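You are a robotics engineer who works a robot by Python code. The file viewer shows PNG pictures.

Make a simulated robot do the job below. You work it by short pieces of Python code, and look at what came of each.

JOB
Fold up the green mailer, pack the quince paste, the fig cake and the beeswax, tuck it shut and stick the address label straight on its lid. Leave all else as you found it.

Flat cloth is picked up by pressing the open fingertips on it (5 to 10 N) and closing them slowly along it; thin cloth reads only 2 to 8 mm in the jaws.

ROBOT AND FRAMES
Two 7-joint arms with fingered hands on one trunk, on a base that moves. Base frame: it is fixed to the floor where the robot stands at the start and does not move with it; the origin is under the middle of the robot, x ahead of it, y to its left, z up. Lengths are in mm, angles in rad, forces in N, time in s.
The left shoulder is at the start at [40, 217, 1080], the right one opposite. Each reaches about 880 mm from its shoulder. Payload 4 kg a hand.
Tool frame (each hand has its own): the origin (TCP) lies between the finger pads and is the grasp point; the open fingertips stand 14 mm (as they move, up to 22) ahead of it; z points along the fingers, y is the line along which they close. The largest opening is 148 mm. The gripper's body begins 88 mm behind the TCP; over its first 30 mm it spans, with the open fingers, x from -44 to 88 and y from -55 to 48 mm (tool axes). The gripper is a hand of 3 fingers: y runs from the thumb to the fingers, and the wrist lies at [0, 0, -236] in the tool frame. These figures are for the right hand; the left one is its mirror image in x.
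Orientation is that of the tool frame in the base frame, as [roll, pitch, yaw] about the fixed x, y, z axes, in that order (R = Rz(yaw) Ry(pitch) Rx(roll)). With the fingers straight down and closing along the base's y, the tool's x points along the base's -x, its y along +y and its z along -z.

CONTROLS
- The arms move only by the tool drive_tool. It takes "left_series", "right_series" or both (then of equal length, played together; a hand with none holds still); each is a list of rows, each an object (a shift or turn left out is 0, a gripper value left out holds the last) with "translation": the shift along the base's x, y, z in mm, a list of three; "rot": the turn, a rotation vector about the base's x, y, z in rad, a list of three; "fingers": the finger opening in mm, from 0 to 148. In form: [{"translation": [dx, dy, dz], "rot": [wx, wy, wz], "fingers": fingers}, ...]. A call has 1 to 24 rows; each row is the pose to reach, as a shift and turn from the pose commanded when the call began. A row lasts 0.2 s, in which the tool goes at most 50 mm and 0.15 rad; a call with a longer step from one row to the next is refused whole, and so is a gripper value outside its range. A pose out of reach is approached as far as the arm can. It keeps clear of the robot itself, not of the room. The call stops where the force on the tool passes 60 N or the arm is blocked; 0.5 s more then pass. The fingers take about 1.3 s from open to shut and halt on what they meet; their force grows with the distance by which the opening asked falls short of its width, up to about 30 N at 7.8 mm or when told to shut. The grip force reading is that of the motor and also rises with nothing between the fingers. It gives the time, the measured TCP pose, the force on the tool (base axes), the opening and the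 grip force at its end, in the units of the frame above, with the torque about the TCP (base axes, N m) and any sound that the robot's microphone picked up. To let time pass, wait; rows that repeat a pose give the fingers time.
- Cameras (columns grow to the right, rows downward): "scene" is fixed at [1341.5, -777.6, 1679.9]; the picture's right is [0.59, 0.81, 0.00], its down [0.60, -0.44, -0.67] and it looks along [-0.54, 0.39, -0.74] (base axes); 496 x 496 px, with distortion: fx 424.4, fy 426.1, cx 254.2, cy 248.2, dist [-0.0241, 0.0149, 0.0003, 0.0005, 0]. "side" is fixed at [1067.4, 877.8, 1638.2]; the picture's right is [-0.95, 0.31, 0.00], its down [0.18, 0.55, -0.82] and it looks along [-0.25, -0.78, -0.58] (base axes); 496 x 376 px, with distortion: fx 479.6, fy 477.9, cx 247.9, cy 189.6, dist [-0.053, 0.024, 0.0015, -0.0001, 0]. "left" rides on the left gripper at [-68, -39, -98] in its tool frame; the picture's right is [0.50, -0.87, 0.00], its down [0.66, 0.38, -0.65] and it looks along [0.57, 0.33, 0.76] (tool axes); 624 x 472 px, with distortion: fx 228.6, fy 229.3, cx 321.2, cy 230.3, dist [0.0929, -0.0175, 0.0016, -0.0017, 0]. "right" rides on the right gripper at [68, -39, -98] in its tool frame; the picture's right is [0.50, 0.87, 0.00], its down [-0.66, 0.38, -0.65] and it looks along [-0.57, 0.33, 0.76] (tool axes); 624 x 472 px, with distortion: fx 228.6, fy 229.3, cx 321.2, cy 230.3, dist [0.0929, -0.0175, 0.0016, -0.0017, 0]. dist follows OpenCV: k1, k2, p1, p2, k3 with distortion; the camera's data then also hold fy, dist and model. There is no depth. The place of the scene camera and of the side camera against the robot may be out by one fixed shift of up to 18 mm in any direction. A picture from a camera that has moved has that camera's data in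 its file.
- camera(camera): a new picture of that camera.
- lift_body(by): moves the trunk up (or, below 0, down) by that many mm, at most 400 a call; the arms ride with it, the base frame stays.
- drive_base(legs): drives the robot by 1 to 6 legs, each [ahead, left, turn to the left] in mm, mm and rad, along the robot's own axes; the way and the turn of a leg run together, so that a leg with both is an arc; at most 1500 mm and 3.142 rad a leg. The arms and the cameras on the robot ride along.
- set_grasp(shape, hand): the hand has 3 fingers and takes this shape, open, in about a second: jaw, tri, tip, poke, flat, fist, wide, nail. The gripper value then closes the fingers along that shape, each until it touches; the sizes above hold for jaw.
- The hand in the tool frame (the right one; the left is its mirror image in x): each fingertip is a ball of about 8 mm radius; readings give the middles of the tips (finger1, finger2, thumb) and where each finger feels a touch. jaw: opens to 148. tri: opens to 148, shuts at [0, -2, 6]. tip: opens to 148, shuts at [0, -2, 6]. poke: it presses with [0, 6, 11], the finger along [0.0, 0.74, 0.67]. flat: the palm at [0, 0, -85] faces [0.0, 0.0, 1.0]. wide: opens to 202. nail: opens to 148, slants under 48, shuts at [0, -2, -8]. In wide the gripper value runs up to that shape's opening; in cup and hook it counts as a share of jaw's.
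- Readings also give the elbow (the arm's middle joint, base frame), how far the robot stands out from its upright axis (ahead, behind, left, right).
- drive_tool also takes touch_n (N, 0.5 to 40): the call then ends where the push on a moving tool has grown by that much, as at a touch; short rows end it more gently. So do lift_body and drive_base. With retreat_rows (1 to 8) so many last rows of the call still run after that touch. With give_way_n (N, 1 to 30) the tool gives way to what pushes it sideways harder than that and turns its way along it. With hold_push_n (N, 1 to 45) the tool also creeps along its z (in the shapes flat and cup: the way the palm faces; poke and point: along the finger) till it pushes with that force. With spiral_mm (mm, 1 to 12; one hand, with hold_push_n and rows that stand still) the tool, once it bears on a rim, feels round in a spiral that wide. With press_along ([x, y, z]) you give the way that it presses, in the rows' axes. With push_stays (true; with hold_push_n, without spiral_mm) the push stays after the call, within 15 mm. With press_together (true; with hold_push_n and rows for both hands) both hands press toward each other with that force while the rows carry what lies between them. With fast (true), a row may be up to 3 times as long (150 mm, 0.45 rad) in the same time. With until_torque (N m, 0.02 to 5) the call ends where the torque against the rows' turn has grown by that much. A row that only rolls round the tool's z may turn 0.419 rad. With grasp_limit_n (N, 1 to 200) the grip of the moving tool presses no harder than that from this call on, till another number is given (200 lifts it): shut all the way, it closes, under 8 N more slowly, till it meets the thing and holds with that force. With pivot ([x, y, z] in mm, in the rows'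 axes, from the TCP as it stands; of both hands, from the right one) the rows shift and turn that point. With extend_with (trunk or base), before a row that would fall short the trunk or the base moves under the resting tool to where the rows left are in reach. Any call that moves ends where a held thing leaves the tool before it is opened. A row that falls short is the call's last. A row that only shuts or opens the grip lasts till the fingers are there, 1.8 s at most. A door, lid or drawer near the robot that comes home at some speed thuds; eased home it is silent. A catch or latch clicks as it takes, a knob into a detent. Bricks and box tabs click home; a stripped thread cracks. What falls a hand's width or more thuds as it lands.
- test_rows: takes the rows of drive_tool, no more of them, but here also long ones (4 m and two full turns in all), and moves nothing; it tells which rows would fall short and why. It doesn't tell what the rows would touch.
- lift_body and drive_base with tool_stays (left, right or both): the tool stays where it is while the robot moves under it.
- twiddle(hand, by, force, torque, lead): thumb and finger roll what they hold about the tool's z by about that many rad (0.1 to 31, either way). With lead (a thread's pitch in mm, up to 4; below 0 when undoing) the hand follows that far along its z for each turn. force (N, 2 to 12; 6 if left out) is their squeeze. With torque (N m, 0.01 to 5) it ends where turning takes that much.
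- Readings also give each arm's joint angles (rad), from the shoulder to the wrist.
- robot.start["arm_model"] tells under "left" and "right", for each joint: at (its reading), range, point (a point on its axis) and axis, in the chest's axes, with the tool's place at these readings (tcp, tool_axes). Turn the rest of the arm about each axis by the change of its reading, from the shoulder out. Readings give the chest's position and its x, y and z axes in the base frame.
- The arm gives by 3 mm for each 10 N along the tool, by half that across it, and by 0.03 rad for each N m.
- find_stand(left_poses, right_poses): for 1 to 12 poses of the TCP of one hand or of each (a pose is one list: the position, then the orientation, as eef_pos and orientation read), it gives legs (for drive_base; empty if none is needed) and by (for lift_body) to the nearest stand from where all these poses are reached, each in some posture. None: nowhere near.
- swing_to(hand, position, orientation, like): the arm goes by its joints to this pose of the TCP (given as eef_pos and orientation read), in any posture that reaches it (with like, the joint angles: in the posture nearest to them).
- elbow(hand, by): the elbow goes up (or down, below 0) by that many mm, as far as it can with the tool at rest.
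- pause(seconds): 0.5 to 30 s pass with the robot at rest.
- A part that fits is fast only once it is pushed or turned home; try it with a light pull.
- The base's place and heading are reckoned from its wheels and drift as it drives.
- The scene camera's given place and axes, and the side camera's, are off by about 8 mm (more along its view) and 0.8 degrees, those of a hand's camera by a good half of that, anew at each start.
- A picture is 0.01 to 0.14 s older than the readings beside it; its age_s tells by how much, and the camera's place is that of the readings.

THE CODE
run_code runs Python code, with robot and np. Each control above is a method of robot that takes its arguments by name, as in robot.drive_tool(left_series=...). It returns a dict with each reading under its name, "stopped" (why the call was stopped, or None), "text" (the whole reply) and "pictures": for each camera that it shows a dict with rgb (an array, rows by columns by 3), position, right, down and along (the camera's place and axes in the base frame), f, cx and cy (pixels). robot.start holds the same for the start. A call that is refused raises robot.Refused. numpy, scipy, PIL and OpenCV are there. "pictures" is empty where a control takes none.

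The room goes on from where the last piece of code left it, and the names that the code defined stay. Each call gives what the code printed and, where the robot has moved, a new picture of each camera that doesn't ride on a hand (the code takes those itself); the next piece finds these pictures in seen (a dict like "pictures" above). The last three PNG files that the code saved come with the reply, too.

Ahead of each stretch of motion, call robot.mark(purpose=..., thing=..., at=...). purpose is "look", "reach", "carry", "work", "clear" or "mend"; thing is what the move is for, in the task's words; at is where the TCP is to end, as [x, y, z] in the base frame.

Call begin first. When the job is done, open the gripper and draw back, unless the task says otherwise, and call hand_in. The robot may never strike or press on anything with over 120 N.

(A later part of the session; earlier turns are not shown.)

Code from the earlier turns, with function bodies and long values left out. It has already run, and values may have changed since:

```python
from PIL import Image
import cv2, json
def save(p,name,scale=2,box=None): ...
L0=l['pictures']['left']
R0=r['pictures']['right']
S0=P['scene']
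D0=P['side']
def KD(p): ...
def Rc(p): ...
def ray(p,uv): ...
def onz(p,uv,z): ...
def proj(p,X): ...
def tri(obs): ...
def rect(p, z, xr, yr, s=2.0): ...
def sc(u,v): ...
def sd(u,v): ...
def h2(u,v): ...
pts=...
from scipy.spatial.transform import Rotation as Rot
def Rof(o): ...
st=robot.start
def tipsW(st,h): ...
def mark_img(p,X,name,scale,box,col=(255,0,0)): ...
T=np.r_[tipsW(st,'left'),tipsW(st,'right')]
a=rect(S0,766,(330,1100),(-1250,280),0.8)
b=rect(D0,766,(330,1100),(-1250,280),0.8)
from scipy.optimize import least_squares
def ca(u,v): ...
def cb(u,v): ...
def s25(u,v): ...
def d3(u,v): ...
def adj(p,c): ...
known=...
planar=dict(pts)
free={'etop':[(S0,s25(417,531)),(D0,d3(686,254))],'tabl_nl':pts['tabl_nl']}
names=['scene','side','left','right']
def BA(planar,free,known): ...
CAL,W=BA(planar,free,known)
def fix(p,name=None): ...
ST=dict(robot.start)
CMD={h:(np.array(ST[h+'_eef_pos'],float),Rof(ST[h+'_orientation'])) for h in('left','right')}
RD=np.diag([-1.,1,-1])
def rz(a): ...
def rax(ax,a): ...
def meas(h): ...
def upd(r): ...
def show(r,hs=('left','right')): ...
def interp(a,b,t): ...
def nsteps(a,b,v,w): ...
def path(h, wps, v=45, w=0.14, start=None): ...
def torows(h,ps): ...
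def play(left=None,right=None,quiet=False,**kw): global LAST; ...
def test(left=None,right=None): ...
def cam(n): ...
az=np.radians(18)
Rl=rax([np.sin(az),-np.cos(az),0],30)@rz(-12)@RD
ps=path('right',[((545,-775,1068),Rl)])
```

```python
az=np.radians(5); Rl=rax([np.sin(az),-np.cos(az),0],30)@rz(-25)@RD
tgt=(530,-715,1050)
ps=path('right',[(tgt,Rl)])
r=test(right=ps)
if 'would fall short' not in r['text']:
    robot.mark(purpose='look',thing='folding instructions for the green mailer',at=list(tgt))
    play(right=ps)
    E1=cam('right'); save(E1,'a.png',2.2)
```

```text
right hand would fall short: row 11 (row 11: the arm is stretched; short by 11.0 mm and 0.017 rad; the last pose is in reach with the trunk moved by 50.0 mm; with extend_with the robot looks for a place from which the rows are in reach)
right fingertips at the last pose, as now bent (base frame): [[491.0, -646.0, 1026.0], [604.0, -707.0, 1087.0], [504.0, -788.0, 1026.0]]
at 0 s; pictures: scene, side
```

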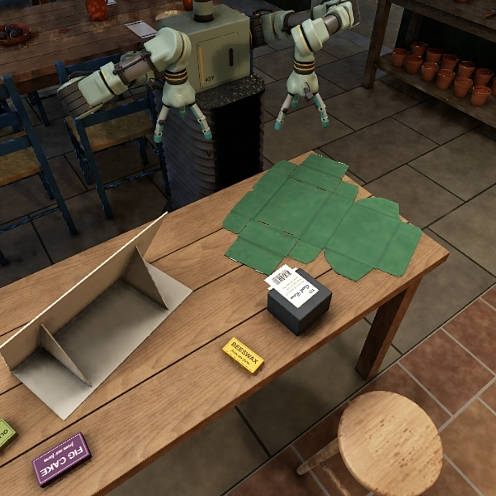

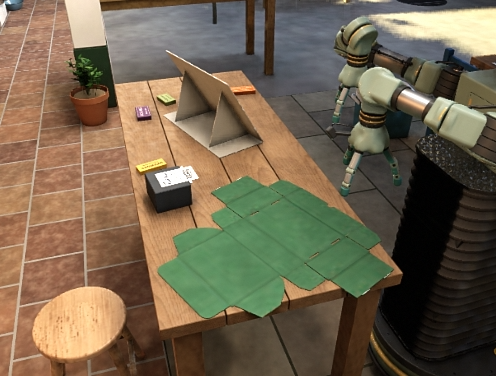

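```python
tgt=(515,-700,1030)
ps=path('right',[(tgt,Rl)])
r=test(right=ps)
if 'would fall short' not in r['text']:
    robot.mark(purpose='look',thing='folding instructions for the green mailer',at=list(tgt))
    play(right=ps)
    E1=cam('right'); save(E1,'a.png',2.2)
```

```text
every row is in reach
right fingertips at the last pose, as now bent (base frame): [[476.0, -631.0, 1006.0], [589.0, -692.0, 1067.0], [489.0, -773.0, 1006.0]]
t 2.8 stopped: None
  right pos [516.8, -700.3, 1031.0] ori [2.862, 0.448, 2.643] F [0.1, -0.2, -0.5] T [0.02, 0.0, -0.01] w 147.9 g 0.0
at 3 s; pictures: scene, side, a.png
```

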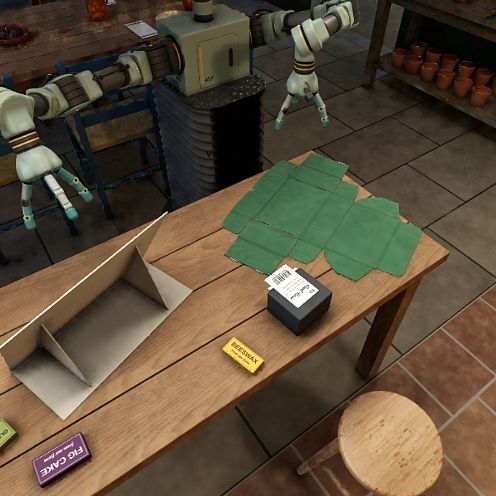

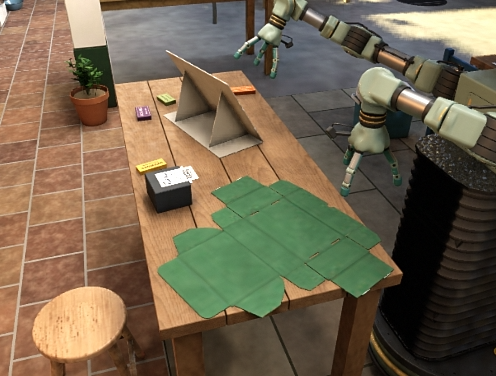

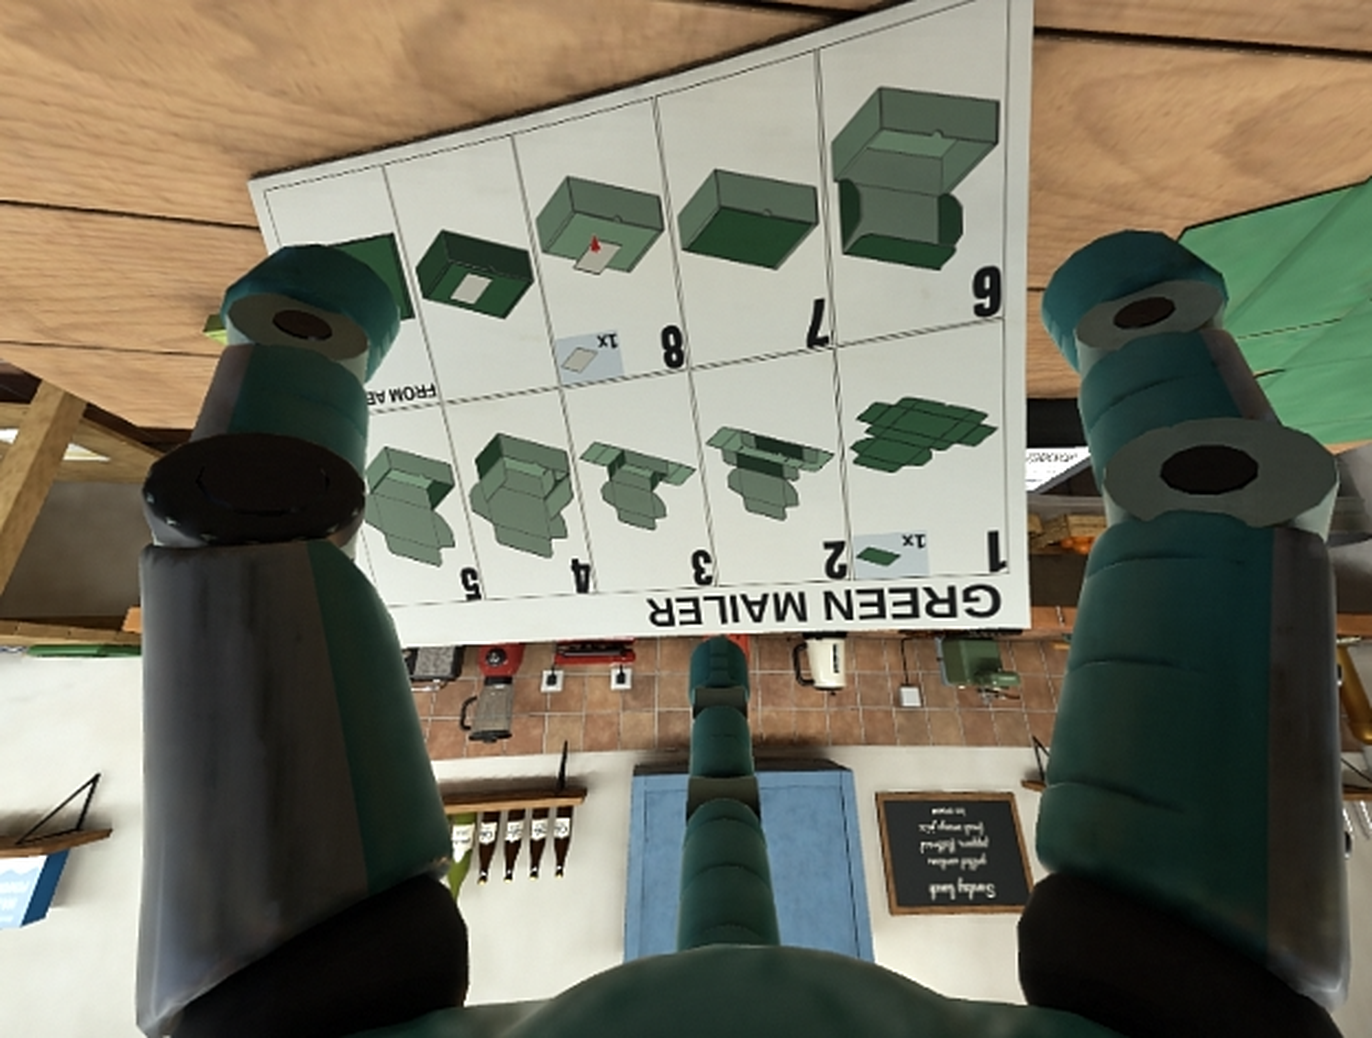

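```python
ims=[cam('right') for i in range(6)]
E1=dict(ims[0]); E1['rgb']=np.mean([i['rgb'] for i in ims],0).astype(np.uint8)
def rectP(p,O,U,V,w,h,s):
    a,b=np.meshgrid(np.arange(int(w*s))/s,np.arange(int(h*s))/s)
    X=np.array(O)+a.reshape(-1,1)*U+b.reshape(-1,1)*V
    uv=proj(p,X).astype(np.float32)
    return cv2.remap(p['rgb'],uv[:,0].reshape(a.shape),uv[:,1].reshape(a.shape),cv2.INTER_LANCZOS4)
O=W['etop']; U=np.array([800,-907,1039.5])-O; U/=np.linalg.norm(U)
b=onz(fix(E1),[(250/2.2,180/2.2)],782)[0]; print(b)
V=b-O; V-=U*(V@U); print(np.linalg.norm(V)); V/=np.linalg.norm(V)
im=rectP(fix(E1),O-10*U-10*V,U,V,435,310,3.4)
Image.fromarray(im).save('a.png')
im=rectP(fix(E1),O+70*U+50*V,U,V,340,100,4.5)
Image.fromarray(im).save('b.png')
```

```text
[ 666.851 -964.257  782.   ]
295.2065824583504
at 3 s; pictures: a.png, b.png
```

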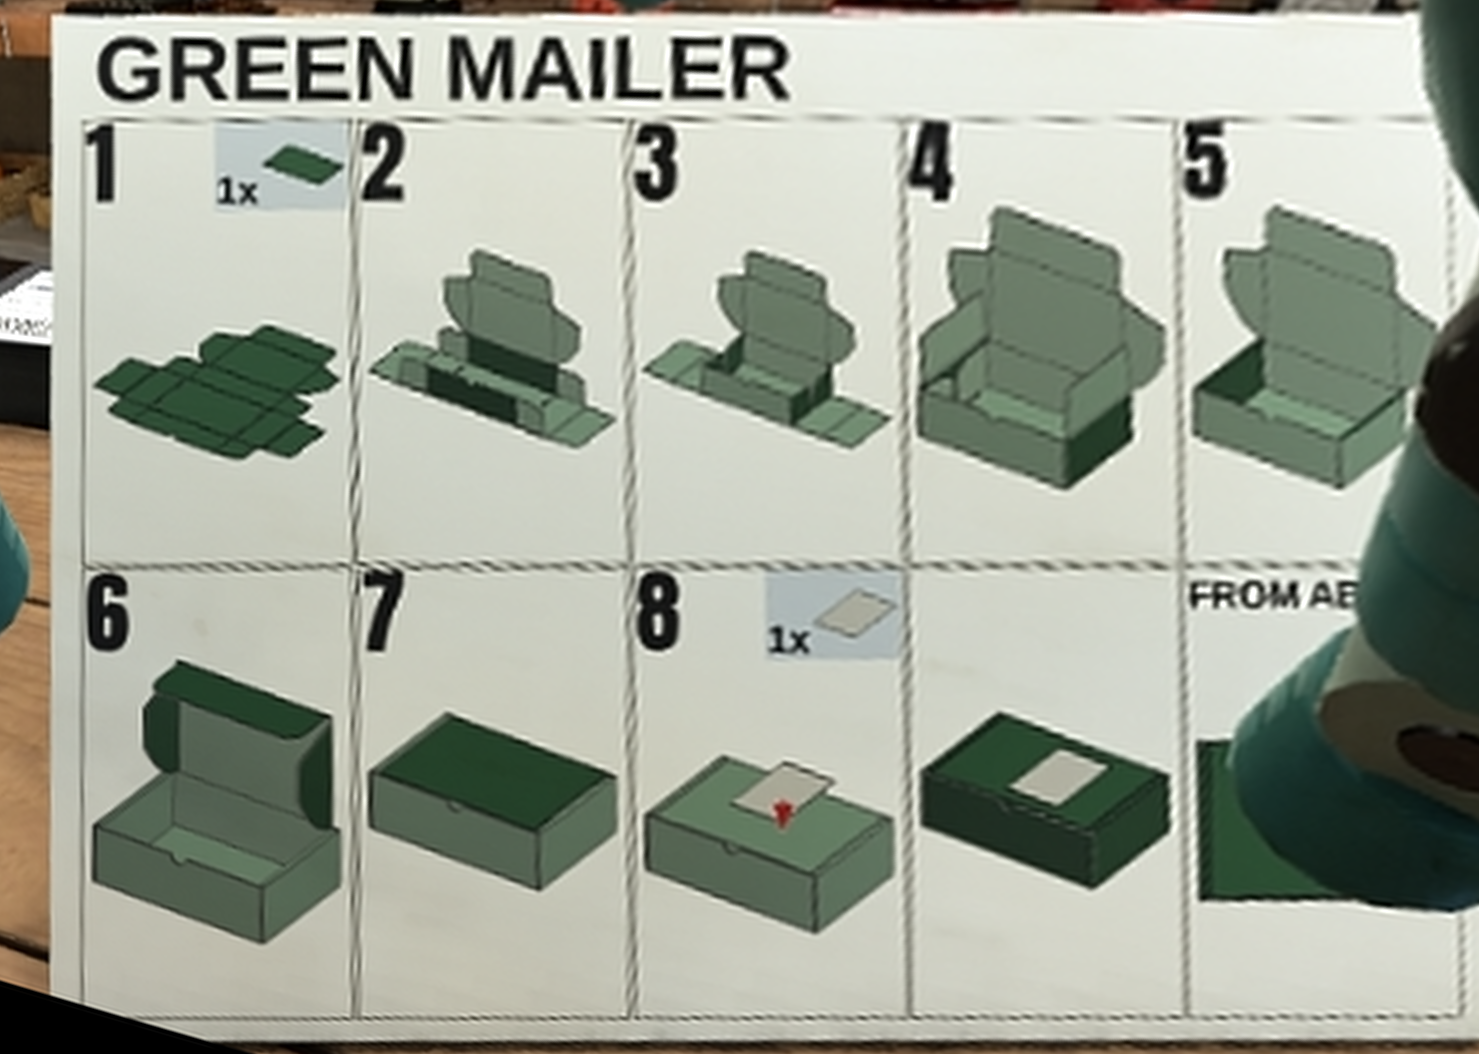

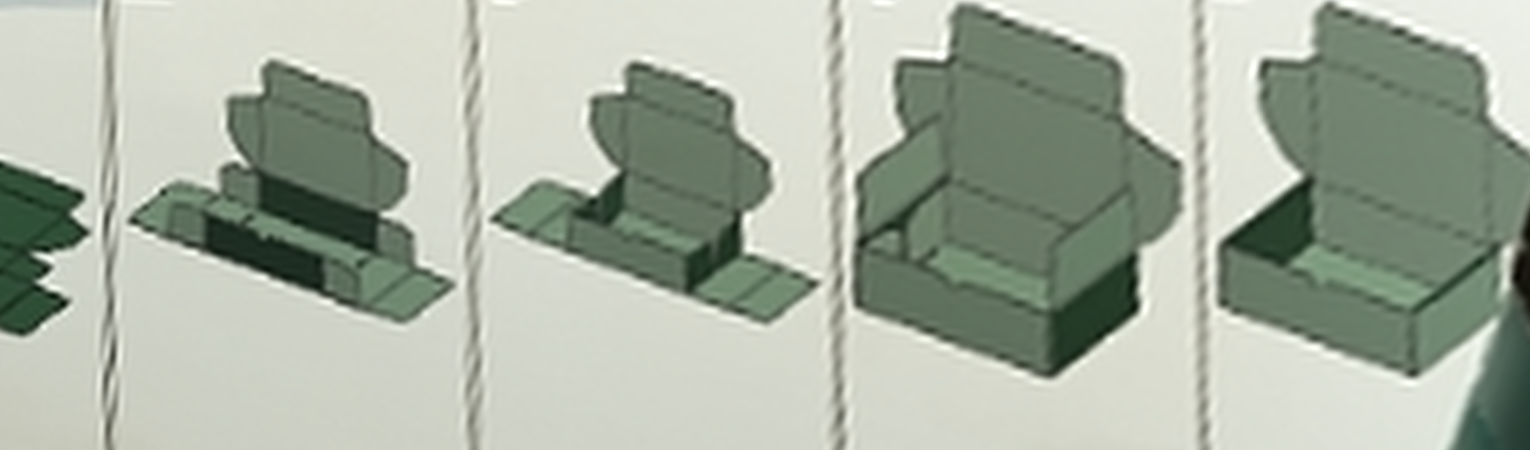

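```python
from PIL import ImageDraw
BC=np.array([616.3,-69.8,781.7]); BA_=22.7
def frame(c,ang): return np.array(c,float),rz(ang)
def top(p,c,ang,ar,br,s,dz=0,grid=50):
    R=rz(ang); O=np.array(c)+R@np.array([ar[1],br[1],dz])
    im=rectP(p,O,-R[:,1],-R[:,0],br[1]-br[0],ar[1]-ar[0],s)
    I=Image.fromarray(im); d=ImageDraw.Draw(I)
    if grid:
        for a in range(int(np.ceil(ar[0]/grid))*grid,int(ar[1])+1,grid):
            d.text((1,(ar[1]-a)*s-5),str(a),fill=(255,255,0))
            for b in range(int(np.ceil(br[0]/grid))*grid,int(br[1])+1,grid):
                x,y=(br[1]-b)*s,(ar[1]-a)*s
                d.line([x-3,y,x+3,y],fill=(255,255,0)); d.line([x,y-3,x,y+3],fill=(255,255,0))
        for b in range(int(np.ceil(br[0]/grid))*grid,int(br[1])+1,grid): d.text(((br[1]-b)*s-8,1),str(b),fill=(255,255,0))
    return I
def avgcam(n,k=6):
    ims=[cam(n) for i in range(k)]
    p=dict(ims[0]); p['rgb']=np.mean([i['rgb'] for i in ims],0).astype(np.uint8); return p
S1=avgcam('scene'); D1=avgcam('side'); L1=avgcam('left')
top(fix(S1),BC,BA_,(-200,420),(-320,320),2).save('a.png')
top(fix(D1),BC,BA_,(-200,420),(-320,320),2).save('b.png')
top(fix(L1),BC,BA_,(-200,120),(-100,320),3).save('c.png')
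```

```text
at 3 s; pictures: a.png, b.png, c.png
```

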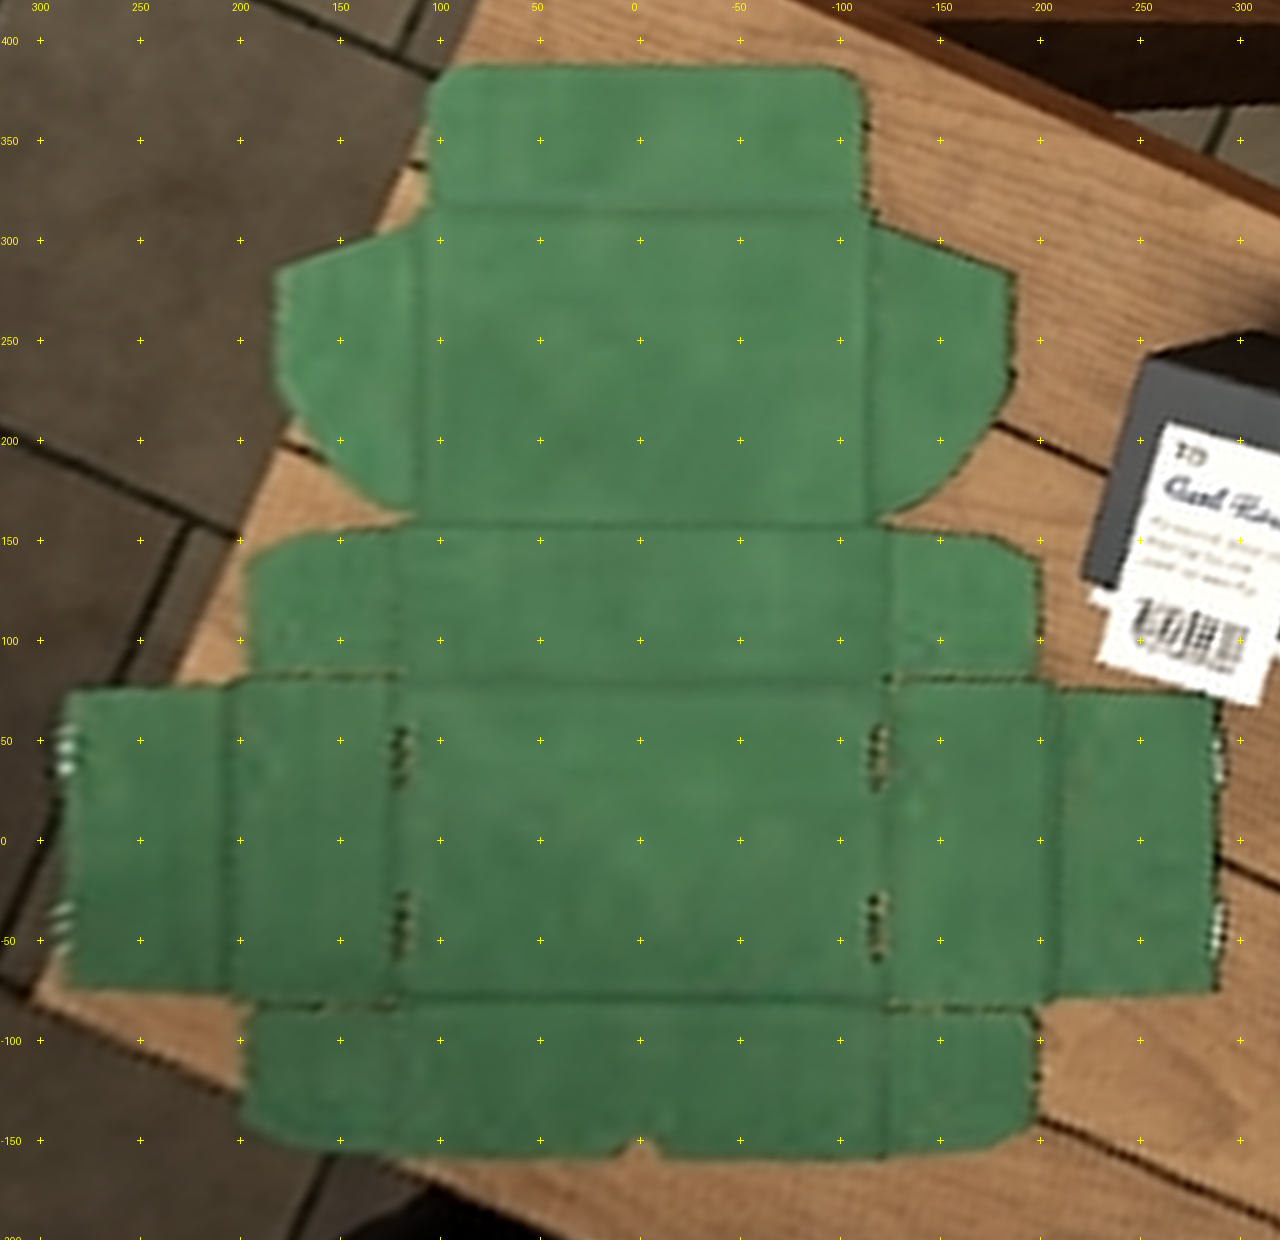

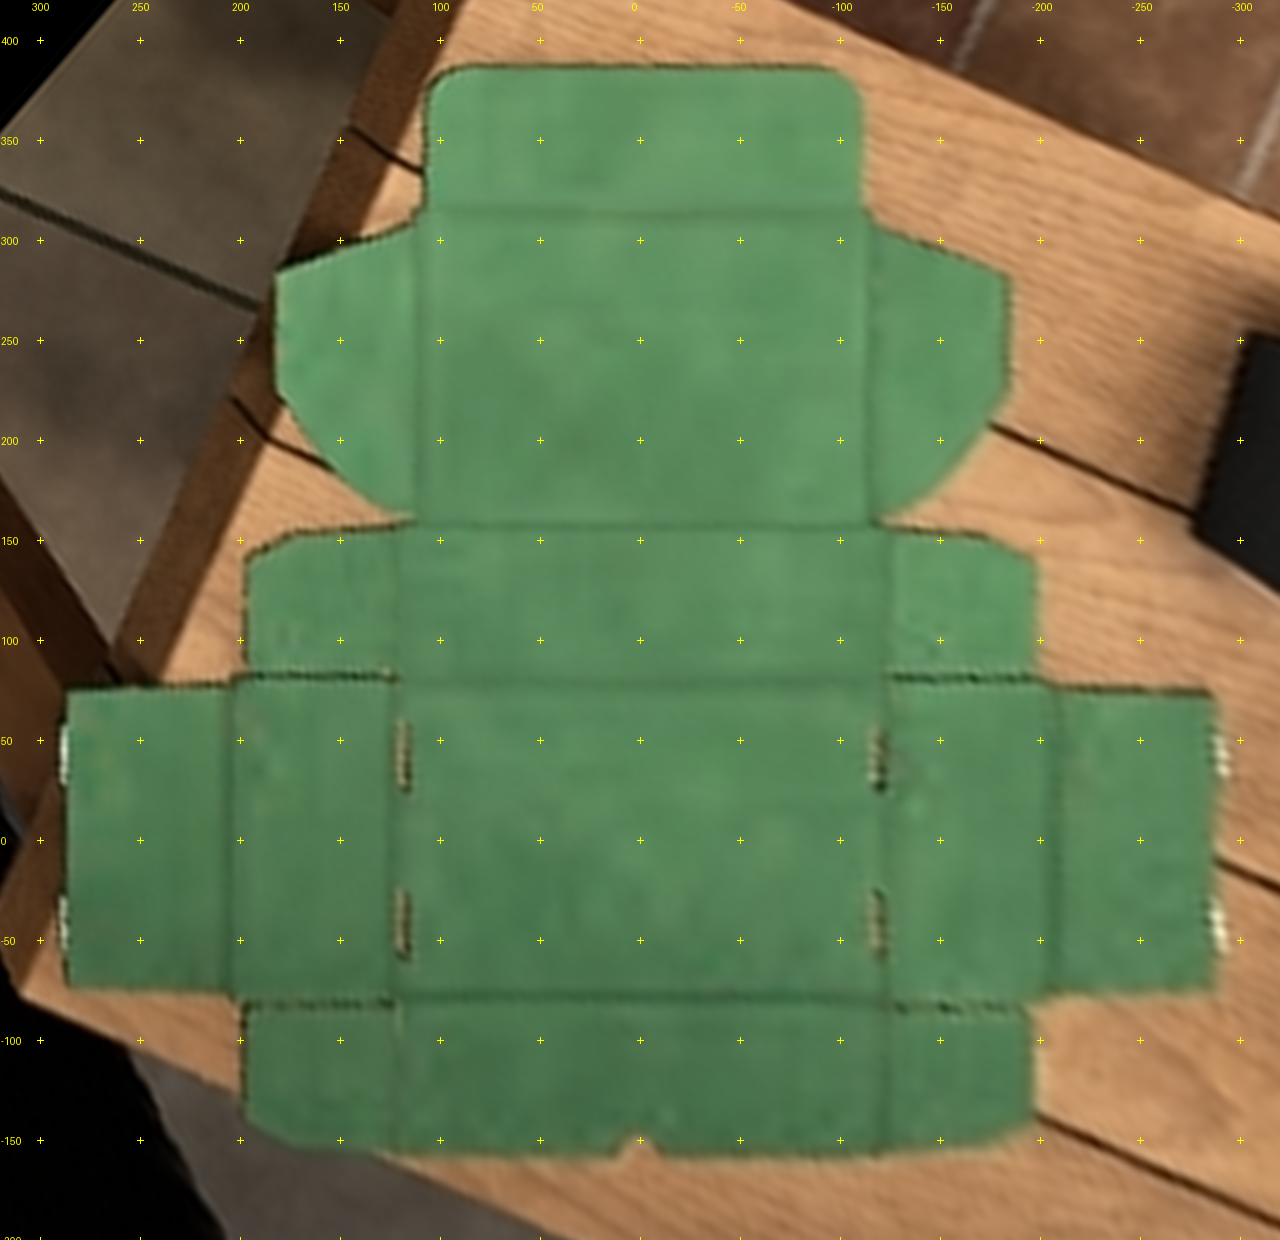

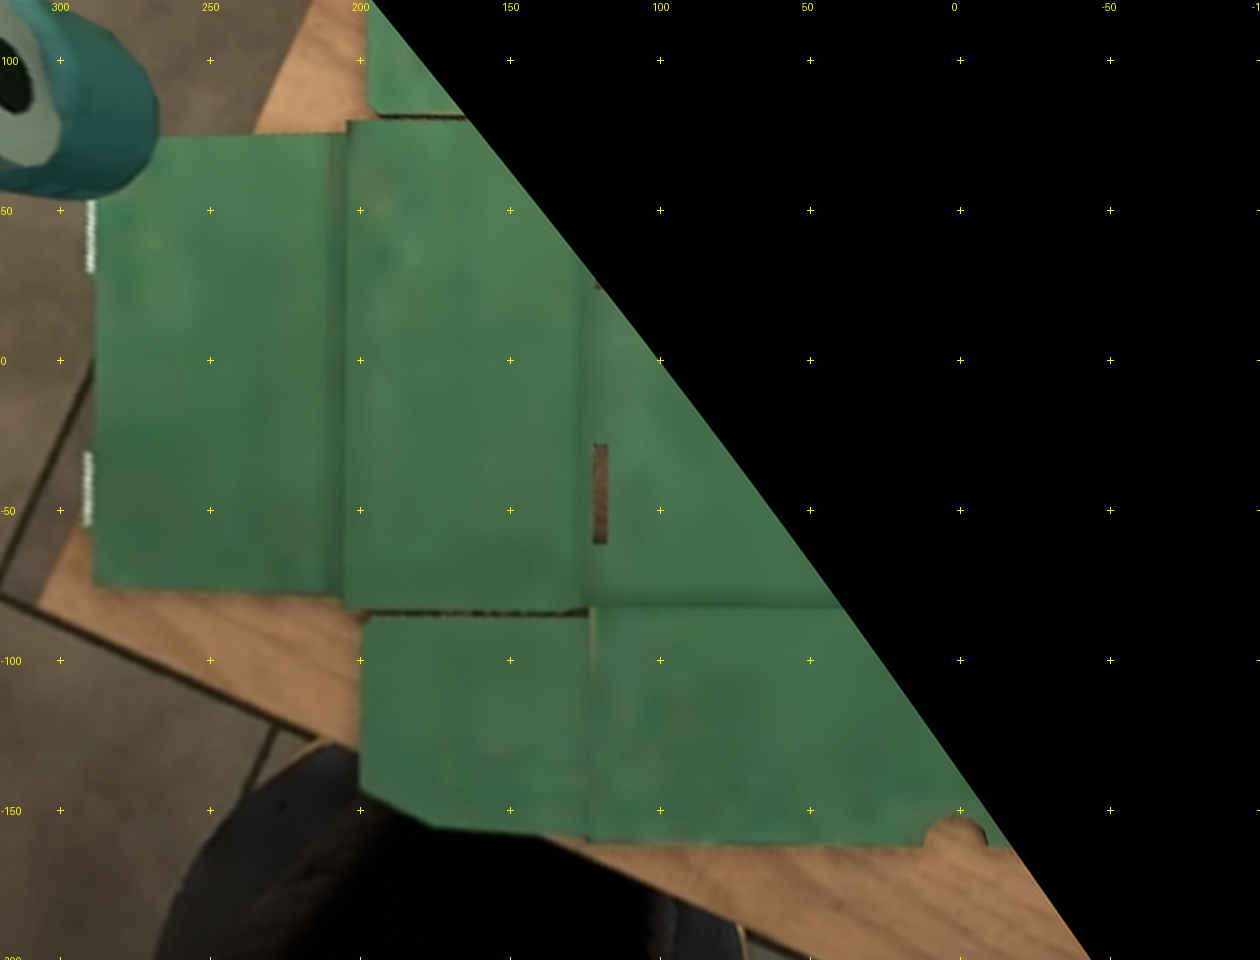

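```python
AM=robot.start['arm_model']
def fk(h,q,chest=None):
    m=AM[h]; R=np.eye(3); t=np.zeros(3); pts=[]; axs=[]
    for i in range(7):
        p=R@np.array(m['point'][i])+t; a=R@np.array(m['axis'][i]); a/=np.linalg.norm(a)
        pts.append(p); axs.append(a)
        Q=Rot.from_rotvec(a*(q[i]-m['at'][i])).as_matrix()
        R=Q@R; t=Q@(t-p)+p
    tcp=R@np.array(m['tcp'])+t; Rt=R@np.array(m['tool_axes']).T
    c,A=chest if chest is not None else (np.array(ST['chest position']),np.array(ST['chest axes']).T)
    return c+A@tcp,A@Rt,c+np.array(pts)@A.T,np.array(axs)@A.T
for h in('left','right'):
    p,R,pts_,_=fk(h,ST[h+'_joint angles']); print(h,p,ST[h+'_eef_pos'],Rot.from_matrix(R@meas(h)[1].T).magnitude(),ST[h+'_joint angles'])
print(ST['chest position'],ST['trunk travel left (down, up)'],ST['stands out'])
def ik(h,p,R,q0,chest=None,it=60):
    q=np.array(q0,float); lo,hi=np.array(AM[h]['range']).T; lo=lo+.03; hi=hi-.03
    for k in range(it):
        P_,R_,pts,axs=fk(h,q,chest)
        e=np.r_[(p-P_)/200,Rot.from_matrix(R@R_.T).as_rotvec()]
        if np.linalg.norm(e)<1e-3: break
        J=np.r_[np.cross(axs,P_-pts).T/200,axs.T]
        w=np.ones(7)
        for _ in range(2):
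            Jw=J*w; dq=w*(Jw.T@np.linalg.solve(Jw@Jw.T+0.003*np.eye(6),e))
            w[((q<=lo)&(dq<0))|((q>=hi)&(dq>0))]=0
        q=np.clip(q+dq*min(1,0.25/np.abs(dq).max()),lo,hi)
    return q,np.linalg.norm(e[:3])*200,np.linalg.norm(e[3:])
ZT=780.0
a=top(fix(S1),(0,0,ZT),0,(350,1080),(-520,260),1.6); a.save('a.png')
a=top(fix(D1),(0,0,ZT),0,(350,1080),(-520,260),1.6); a.save('b.png')
a=top(fix(L1),(0,0,ZT),0,(380,620),(-250,260),2.5); a.save('c.png')
```

```text
left [483.627  42.011 999.792] [489.0, 41.4, 996.3] 0.0028755381624798737 [1.97, 0.305, -1.67, 1.571, -1.826, 1.946, -0.953]
right [ 512.117 -699.953 1035.265] [516.8, -700.3, 1031.0] 0.006766531907012089 [1.827, 1.187, -1.216, 0.682, -2.297, 1.922, 0.873]
[3.9, -2.6, 1080.3] [-250.0, 256.0] [602.0, 276.0, 360.0, 787.0]
at 3 s; pictures: a.png, b.png, c.png
```

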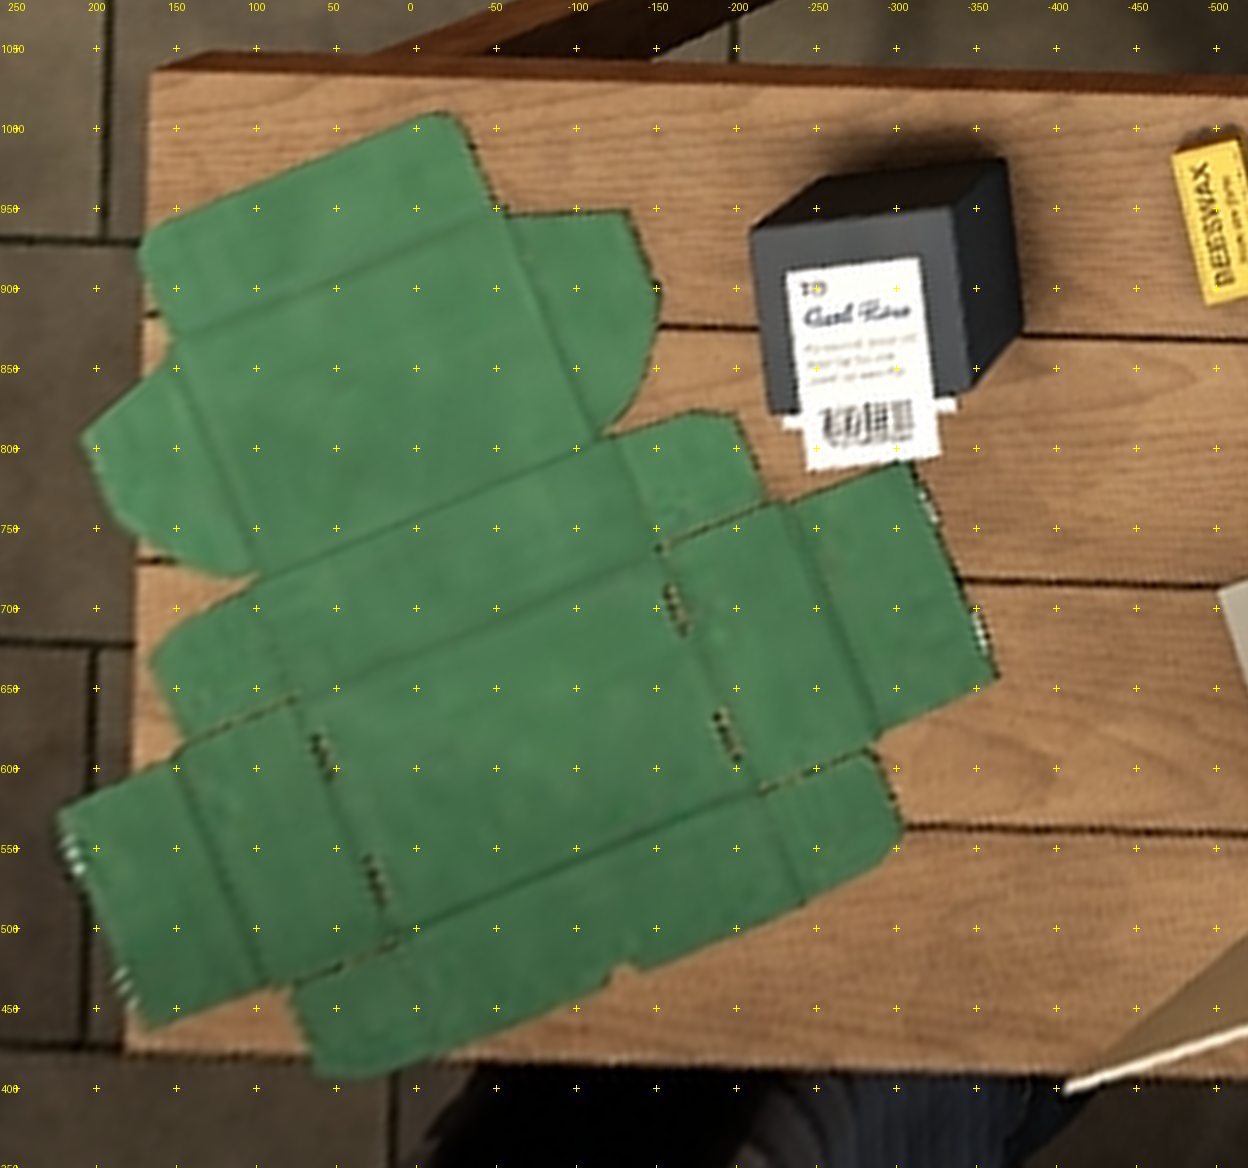

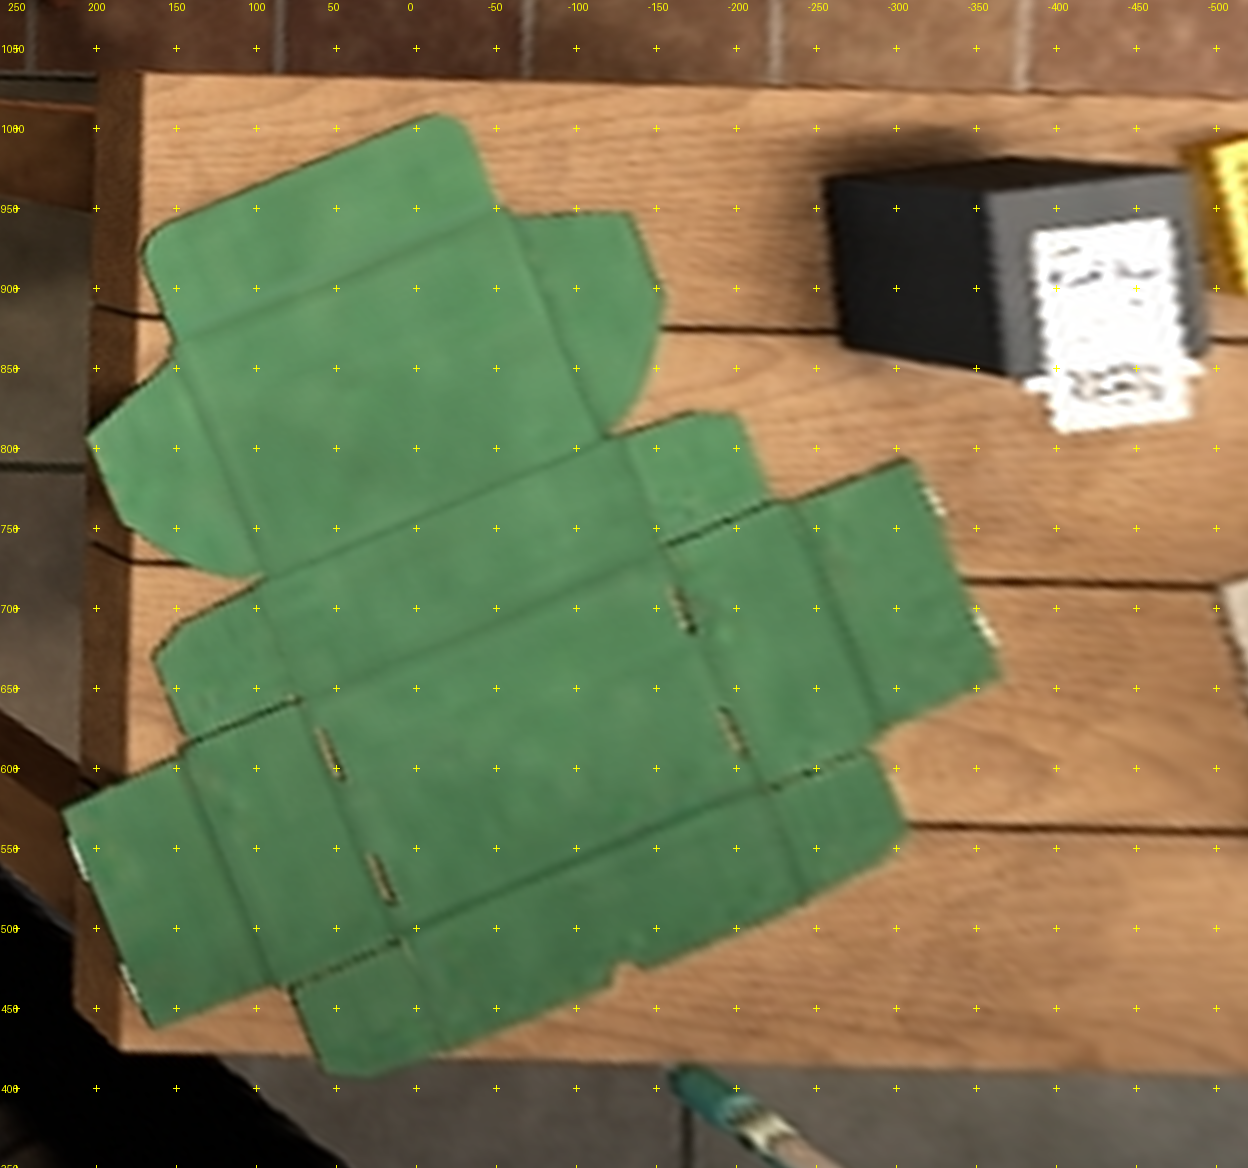

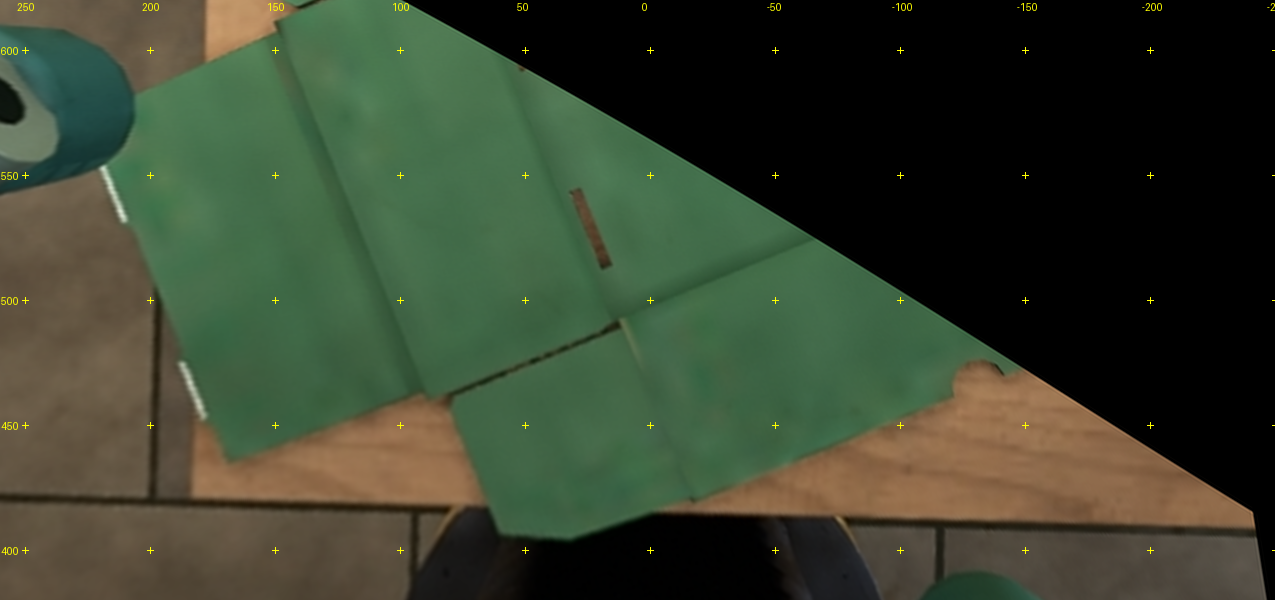

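```python
def unit(v): v=np.array(v,float); return v/np.linalg.norm(v)
def Rzy(z,y):
    z=unit(z); y=np.array(y,float); y=unit(y-z*(y@z)); return np.c_[np.cross(y,z),y,z]
class Fr:
    def __init__(s,x,y,ang,z=None): s.c=np.array([x,y,ZT+1.0 if z is None else z]); s.ang=ang; s.R=rz(ang)
    def p(s,a,b,z=0): return s.c+s.R@np.array([a,b,z],float)
    def loc(s,X): return (np.array(X)-s.c)@s.R
B=Fr(490,100,-1)
def lean(az,tilt,spin=0):
    # hand leans from vertical toward azimuth az (the wrist lies that way)
    a=np.radians(az); return rax([-np.sin(a),np.cos(a),0],tilt)@rz(spin)@RD
def prong(B,side,phi,roll,r=60,off=46,btip=98):
    # side +1 back wall, -1 front wall
    f=np.radians(phi)
    a=side*(80+r*np.cos(f)+off*np.sin(f)); z=r*np.sin(f)-off*np.cos(f)
    R=rax([0,1,0],roll)@rax([1,0,0],-90)@RD
    return B.p(a,btip+23,z),B.R@R
def sim(h,ps,dz=0,dx=0,dy=0,q=None,every=1):
    ch=(np.array(ST['chest position'])+[dx+5,dy,dz-4],np.array(ST['chest axes']).T)
    q=np.array(ST[h+'_joint angles'] if q is None else q); worst=0
    for i,(p,R,f) in enumerate(ps):
        q,e,er=ik(h,p,R,q,ch); worst=max(worst,e)
        if every and (i%every==0 or i==len(ps)-1): print(i,p.round(),q.round(2),round(e,1),round(er,2),'elbow',fk(h,q,ch)[2][3].round())
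    return q,worst
for dz in(0,-100,-200):
    print('dz',dz)
    wp=[((595,-46,790),RD),((480,130,790),rz(-23.7)@RD),((560,260,900),lean(90,45)),(B.p(140,240,-20),prong(B,1,0,0)[1])]+[prong(B,1,f,-f*0.96) for f in(-10,30,60,90,125)]+[(B.p(80,240,130),prong(B,1,0,-120)[1]),(B.p(-140,240,60),prong(B,1,0,-120)[1])]+[prong(B,-1,f,-120+f*.96) for f in(-10,30,60,90,125)]
    q=None; cur=CMD['left']
    for w_ in wp:
        ps=path('left',[w_],start=cur); cur=ps[-1][:2]
        q,e=sim('left',ps,dz,q=q,every=0); print(np.round(w_[0]),q.round(2),round(e,1))
```

```text
dz 0
[595 -46 790] [ 1.56 -0.08 -1.79  0.85 -1.94  1.68 -1.15] 0.1
[480 130 790] [ 1.65  0.54 -1.85  1.82 -2.03  1.57 -1.18] 0.1
[560 260 900] [ 1.52  0.93 -1.51  1.26 -1.33  1.6  -1.8 ] 0.0
[634. 338. 761.] [ 1.02  0.68 -1.04  0.4  -1.07  1.98 -2.58] 66.0
[623. 219. 725.] [ 0.96  0.51 -1.05  0.4  -1.06  1.89 -2.44] 56.7
[647. 218. 771.] [ 1.01  0.51 -0.96  0.4  -1.13  1.91 -2.87] 42.7
[642. 218. 810.] [ 0.78  0.51 -0.3   0.81 -1.66  1.78 -2.97] 40.6
[618. 219. 841.] [ 0.56  0.58 -0.15  1.19 -1.66  1.58 -2.97] 36.2
[575. 220. 857.] [ 0.21  0.76 -0.03  1.62 -1.66  1.19 -2.97] 100.1
[574. 339. 911.] [ 0.29  0.72  0.21  1.47 -1.66  1.47 -2.97] 87.8
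[354. 342. 841.] [-0.16  0.52  0.55  1.85 -1.63  1.75 -2.97] 49.7
[361. 223. 725.] [ 1.21  0.95 -2.38  1.39 -2.24 -1.58 -1.41] 46.8
[337. 224. 771.] [ 1.41  1.05 -2.54  1.62 -2.28 -1.48 -0.8 ] 0.0
[342. 224. 810.] [ 1.53  1.12 -2.54  1.71 -2.36 -1.42 -0.22] 0.0
[366. 223. 841.] [ 1.63  1.12 -2.54  1.72 -2.36 -1.42  0.38] 0.1
[409. 222. 857.] [ 1.66  1.04 -2.54  1.61 -2.27 -1.49  1.05] 0.0
dz -100
[595 -46 790] [ 1.74 -0.08 -1.78  0.85 -1.87  1.83 -1.24] 0.1
[480 130 790] [ 1.83  0.55 -1.79  1.82 -1.91  1.73 -1.28] 0.1
[560 260 900] [ 1.71  0.9  -1.52  1.22 -1.36  1.79 -1.77] 0.0
[634. 338. 761.] [ 1.26  0.58 -1.16  0.06 -1.27  2.41 -2.78] 54.7
[623. 219. 725.] [ 1.17  0.4  -1.17  0.06 -1.24  2.33 -2.64] 42.0
[647. 218. 771.] [ 1.25  0.4  -1.09  0.07 -1.29  2.3  -2.97] 25.9
[642. 218. 810.] [ 0.97  0.59 -0.55  0.81 -1.4   1.81 -2.97] 21.4
[618. 219. 841.] [ 0.76  0.67 -0.34  1.2  -1.4   1.56 -2.97] 22.0
[575. 220. 857.] [ 0.45  0.81 -0.17  1.6  -1.4   1.19 -2.97] 60.6
[574. 339. 911.] [ 0.5   0.81  0.07  1.43 -1.4   1.46 -2.97] 51.2
[354. 342. 841.] [ 0.08  0.6   0.57  1.89 -1.38  1.83 -2.97] 58.3
[361. 223. 725.] [-0.27  1.39 -0.22  2.36 -1.45  0.32 -2.97] 45.8
[337. 224. 771.] [-0.09  0.75  0.23  2.06 -1.39  1.57 -2.97] 32.6
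[342. 224. 810.] [ 0.05  0.69  0.23  1.93 -1.43  1.86 -2.78] 12.0
[366. 223. 841.] [ 0.17  0.73  0.18  1.9  -1.39  1.81 -2.19] 0.1
[409. 222. 857.] [ 0.34  0.75  0.05  1.77 -1.37  1.79 -1.61] 0.1
dz -200
[595 -46 790] [ 1.91 -0.15 -1.82  0.68 -1.8   2.03 -1.45] 0.1
[480 130 790] [ 2.02  0.53 -1.75  1.73 -1.8   1.91 -1.43] 0.0
[560 260 900] [ 1.92  0.82 -1.57  1.05 -1.4   2.02 -1.83] 0.0
[634. 338. 761.] [ 1.34  0.69 -1.07  0.31 -1.22  2.28 -2.48] 39.1
[623. 219. 725.] [ 1.28  0.45 -1.16  0.19 -1.28  2.37 -2.5 ] 25.2
[647. 218. 771.] [ 1.39  0.41 -1.15  0.09 -1.3   2.39 -2.97] 10.5
[642. 218. 810.] [ 1.14  0.52 -0.34  0.73 -1.7   2.06 -2.97] 8.9
[618. 219. 841.] [ 0.94  0.55 -0.11  1.13 -1.7   1.86 -2.97] 13.0
[575. 220. 857.] [ 0.69  0.58  0.08  1.53 -1.7   1.61 -2.97] 37.9
[574. 339. 911.] [ 0.79  0.65  0.25  1.33 -1.7   1.8  -2.97] 32.9
[354. 342. 841.] [ 0.56  0.42  0.77  1.79 -1.7   2.36 -2.97] 41.0
[361. 223. 725.] [ 0.09  0.51  0.42  2.22 -1.7   1.69 -2.97] 44.3
[337. 224. 771.] [ 0.25  0.47  0.48  2.04 -1.66  2.14 -2.97] 37.3
[342. 224. 810.] [ 0.37  0.48  0.49  2.04 -1.66  2.17 -2.39] 0.2
[366. 223. 841.] [ 0.51  0.48  0.45  1.98 -1.69  2.17 -1.83] 0.1
[409. 222. 857.] [ 0.63  0.48  0.36  1.84 -1.76  2.2  -1.3 ] 0.1
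at 3 s; pictures: none, as the robot has not moved
```

```python
def draw(p,lines,scale,box=None,col=(255,0,0)):
    box=box or (0,0,p['rgb'].shape[1],p['rgb'].shape[0])
    im=Image.fromarray(p['rgb']).crop(box); im=np.array(im.resize((int(im.width*scale),int(im.height*scale)),Image.LANCZOS))
    for L in lines:
        L=np.array(L,float); Q=np.concatenate([np.linspace(L[i],L[i+1],6) for i in range(len(L)-1)])
        uv=proj(p,Q); uv=(uv+0.5-np.array(box[:2]))*scale
        for i in range(len(uv)-1):
            if uv[i:i+2].min()>-3000: cv2.line(im,tuple((uv[i]*8).astype(int)),tuple((uv[i+1]*8).astype(int)),col,1,cv2.LINE_AA,3)
    return Image.fromarray(im)
def gam(p,g=0.5):
    q=dict(p); q['rgb']=(255*(p['rgb']/255.)**g).astype(np.uint8); return q
t=np.linspace(0,2*np.pi,40)
Ls=[np.c_[276*np.cos(t),276*np.sin(t),0*t+z] for z in(150,)]+[[(x,y,z) for x,y in((150,170),(150,-170),(-150,-170),(-150,170),(150,170))] for z in(880,)]
draw(gam(fix(D1)),Ls,3,(250,0,496,376)).save('a.png')
draw(gam(fix(S1)),Ls,4,(130,0,330,250)).save('b.png')
draw(gam(fix(R0)),Ls,2).save('c.png')
```

```text
at 3 s; pictures: a.png, b.png, c.png
```

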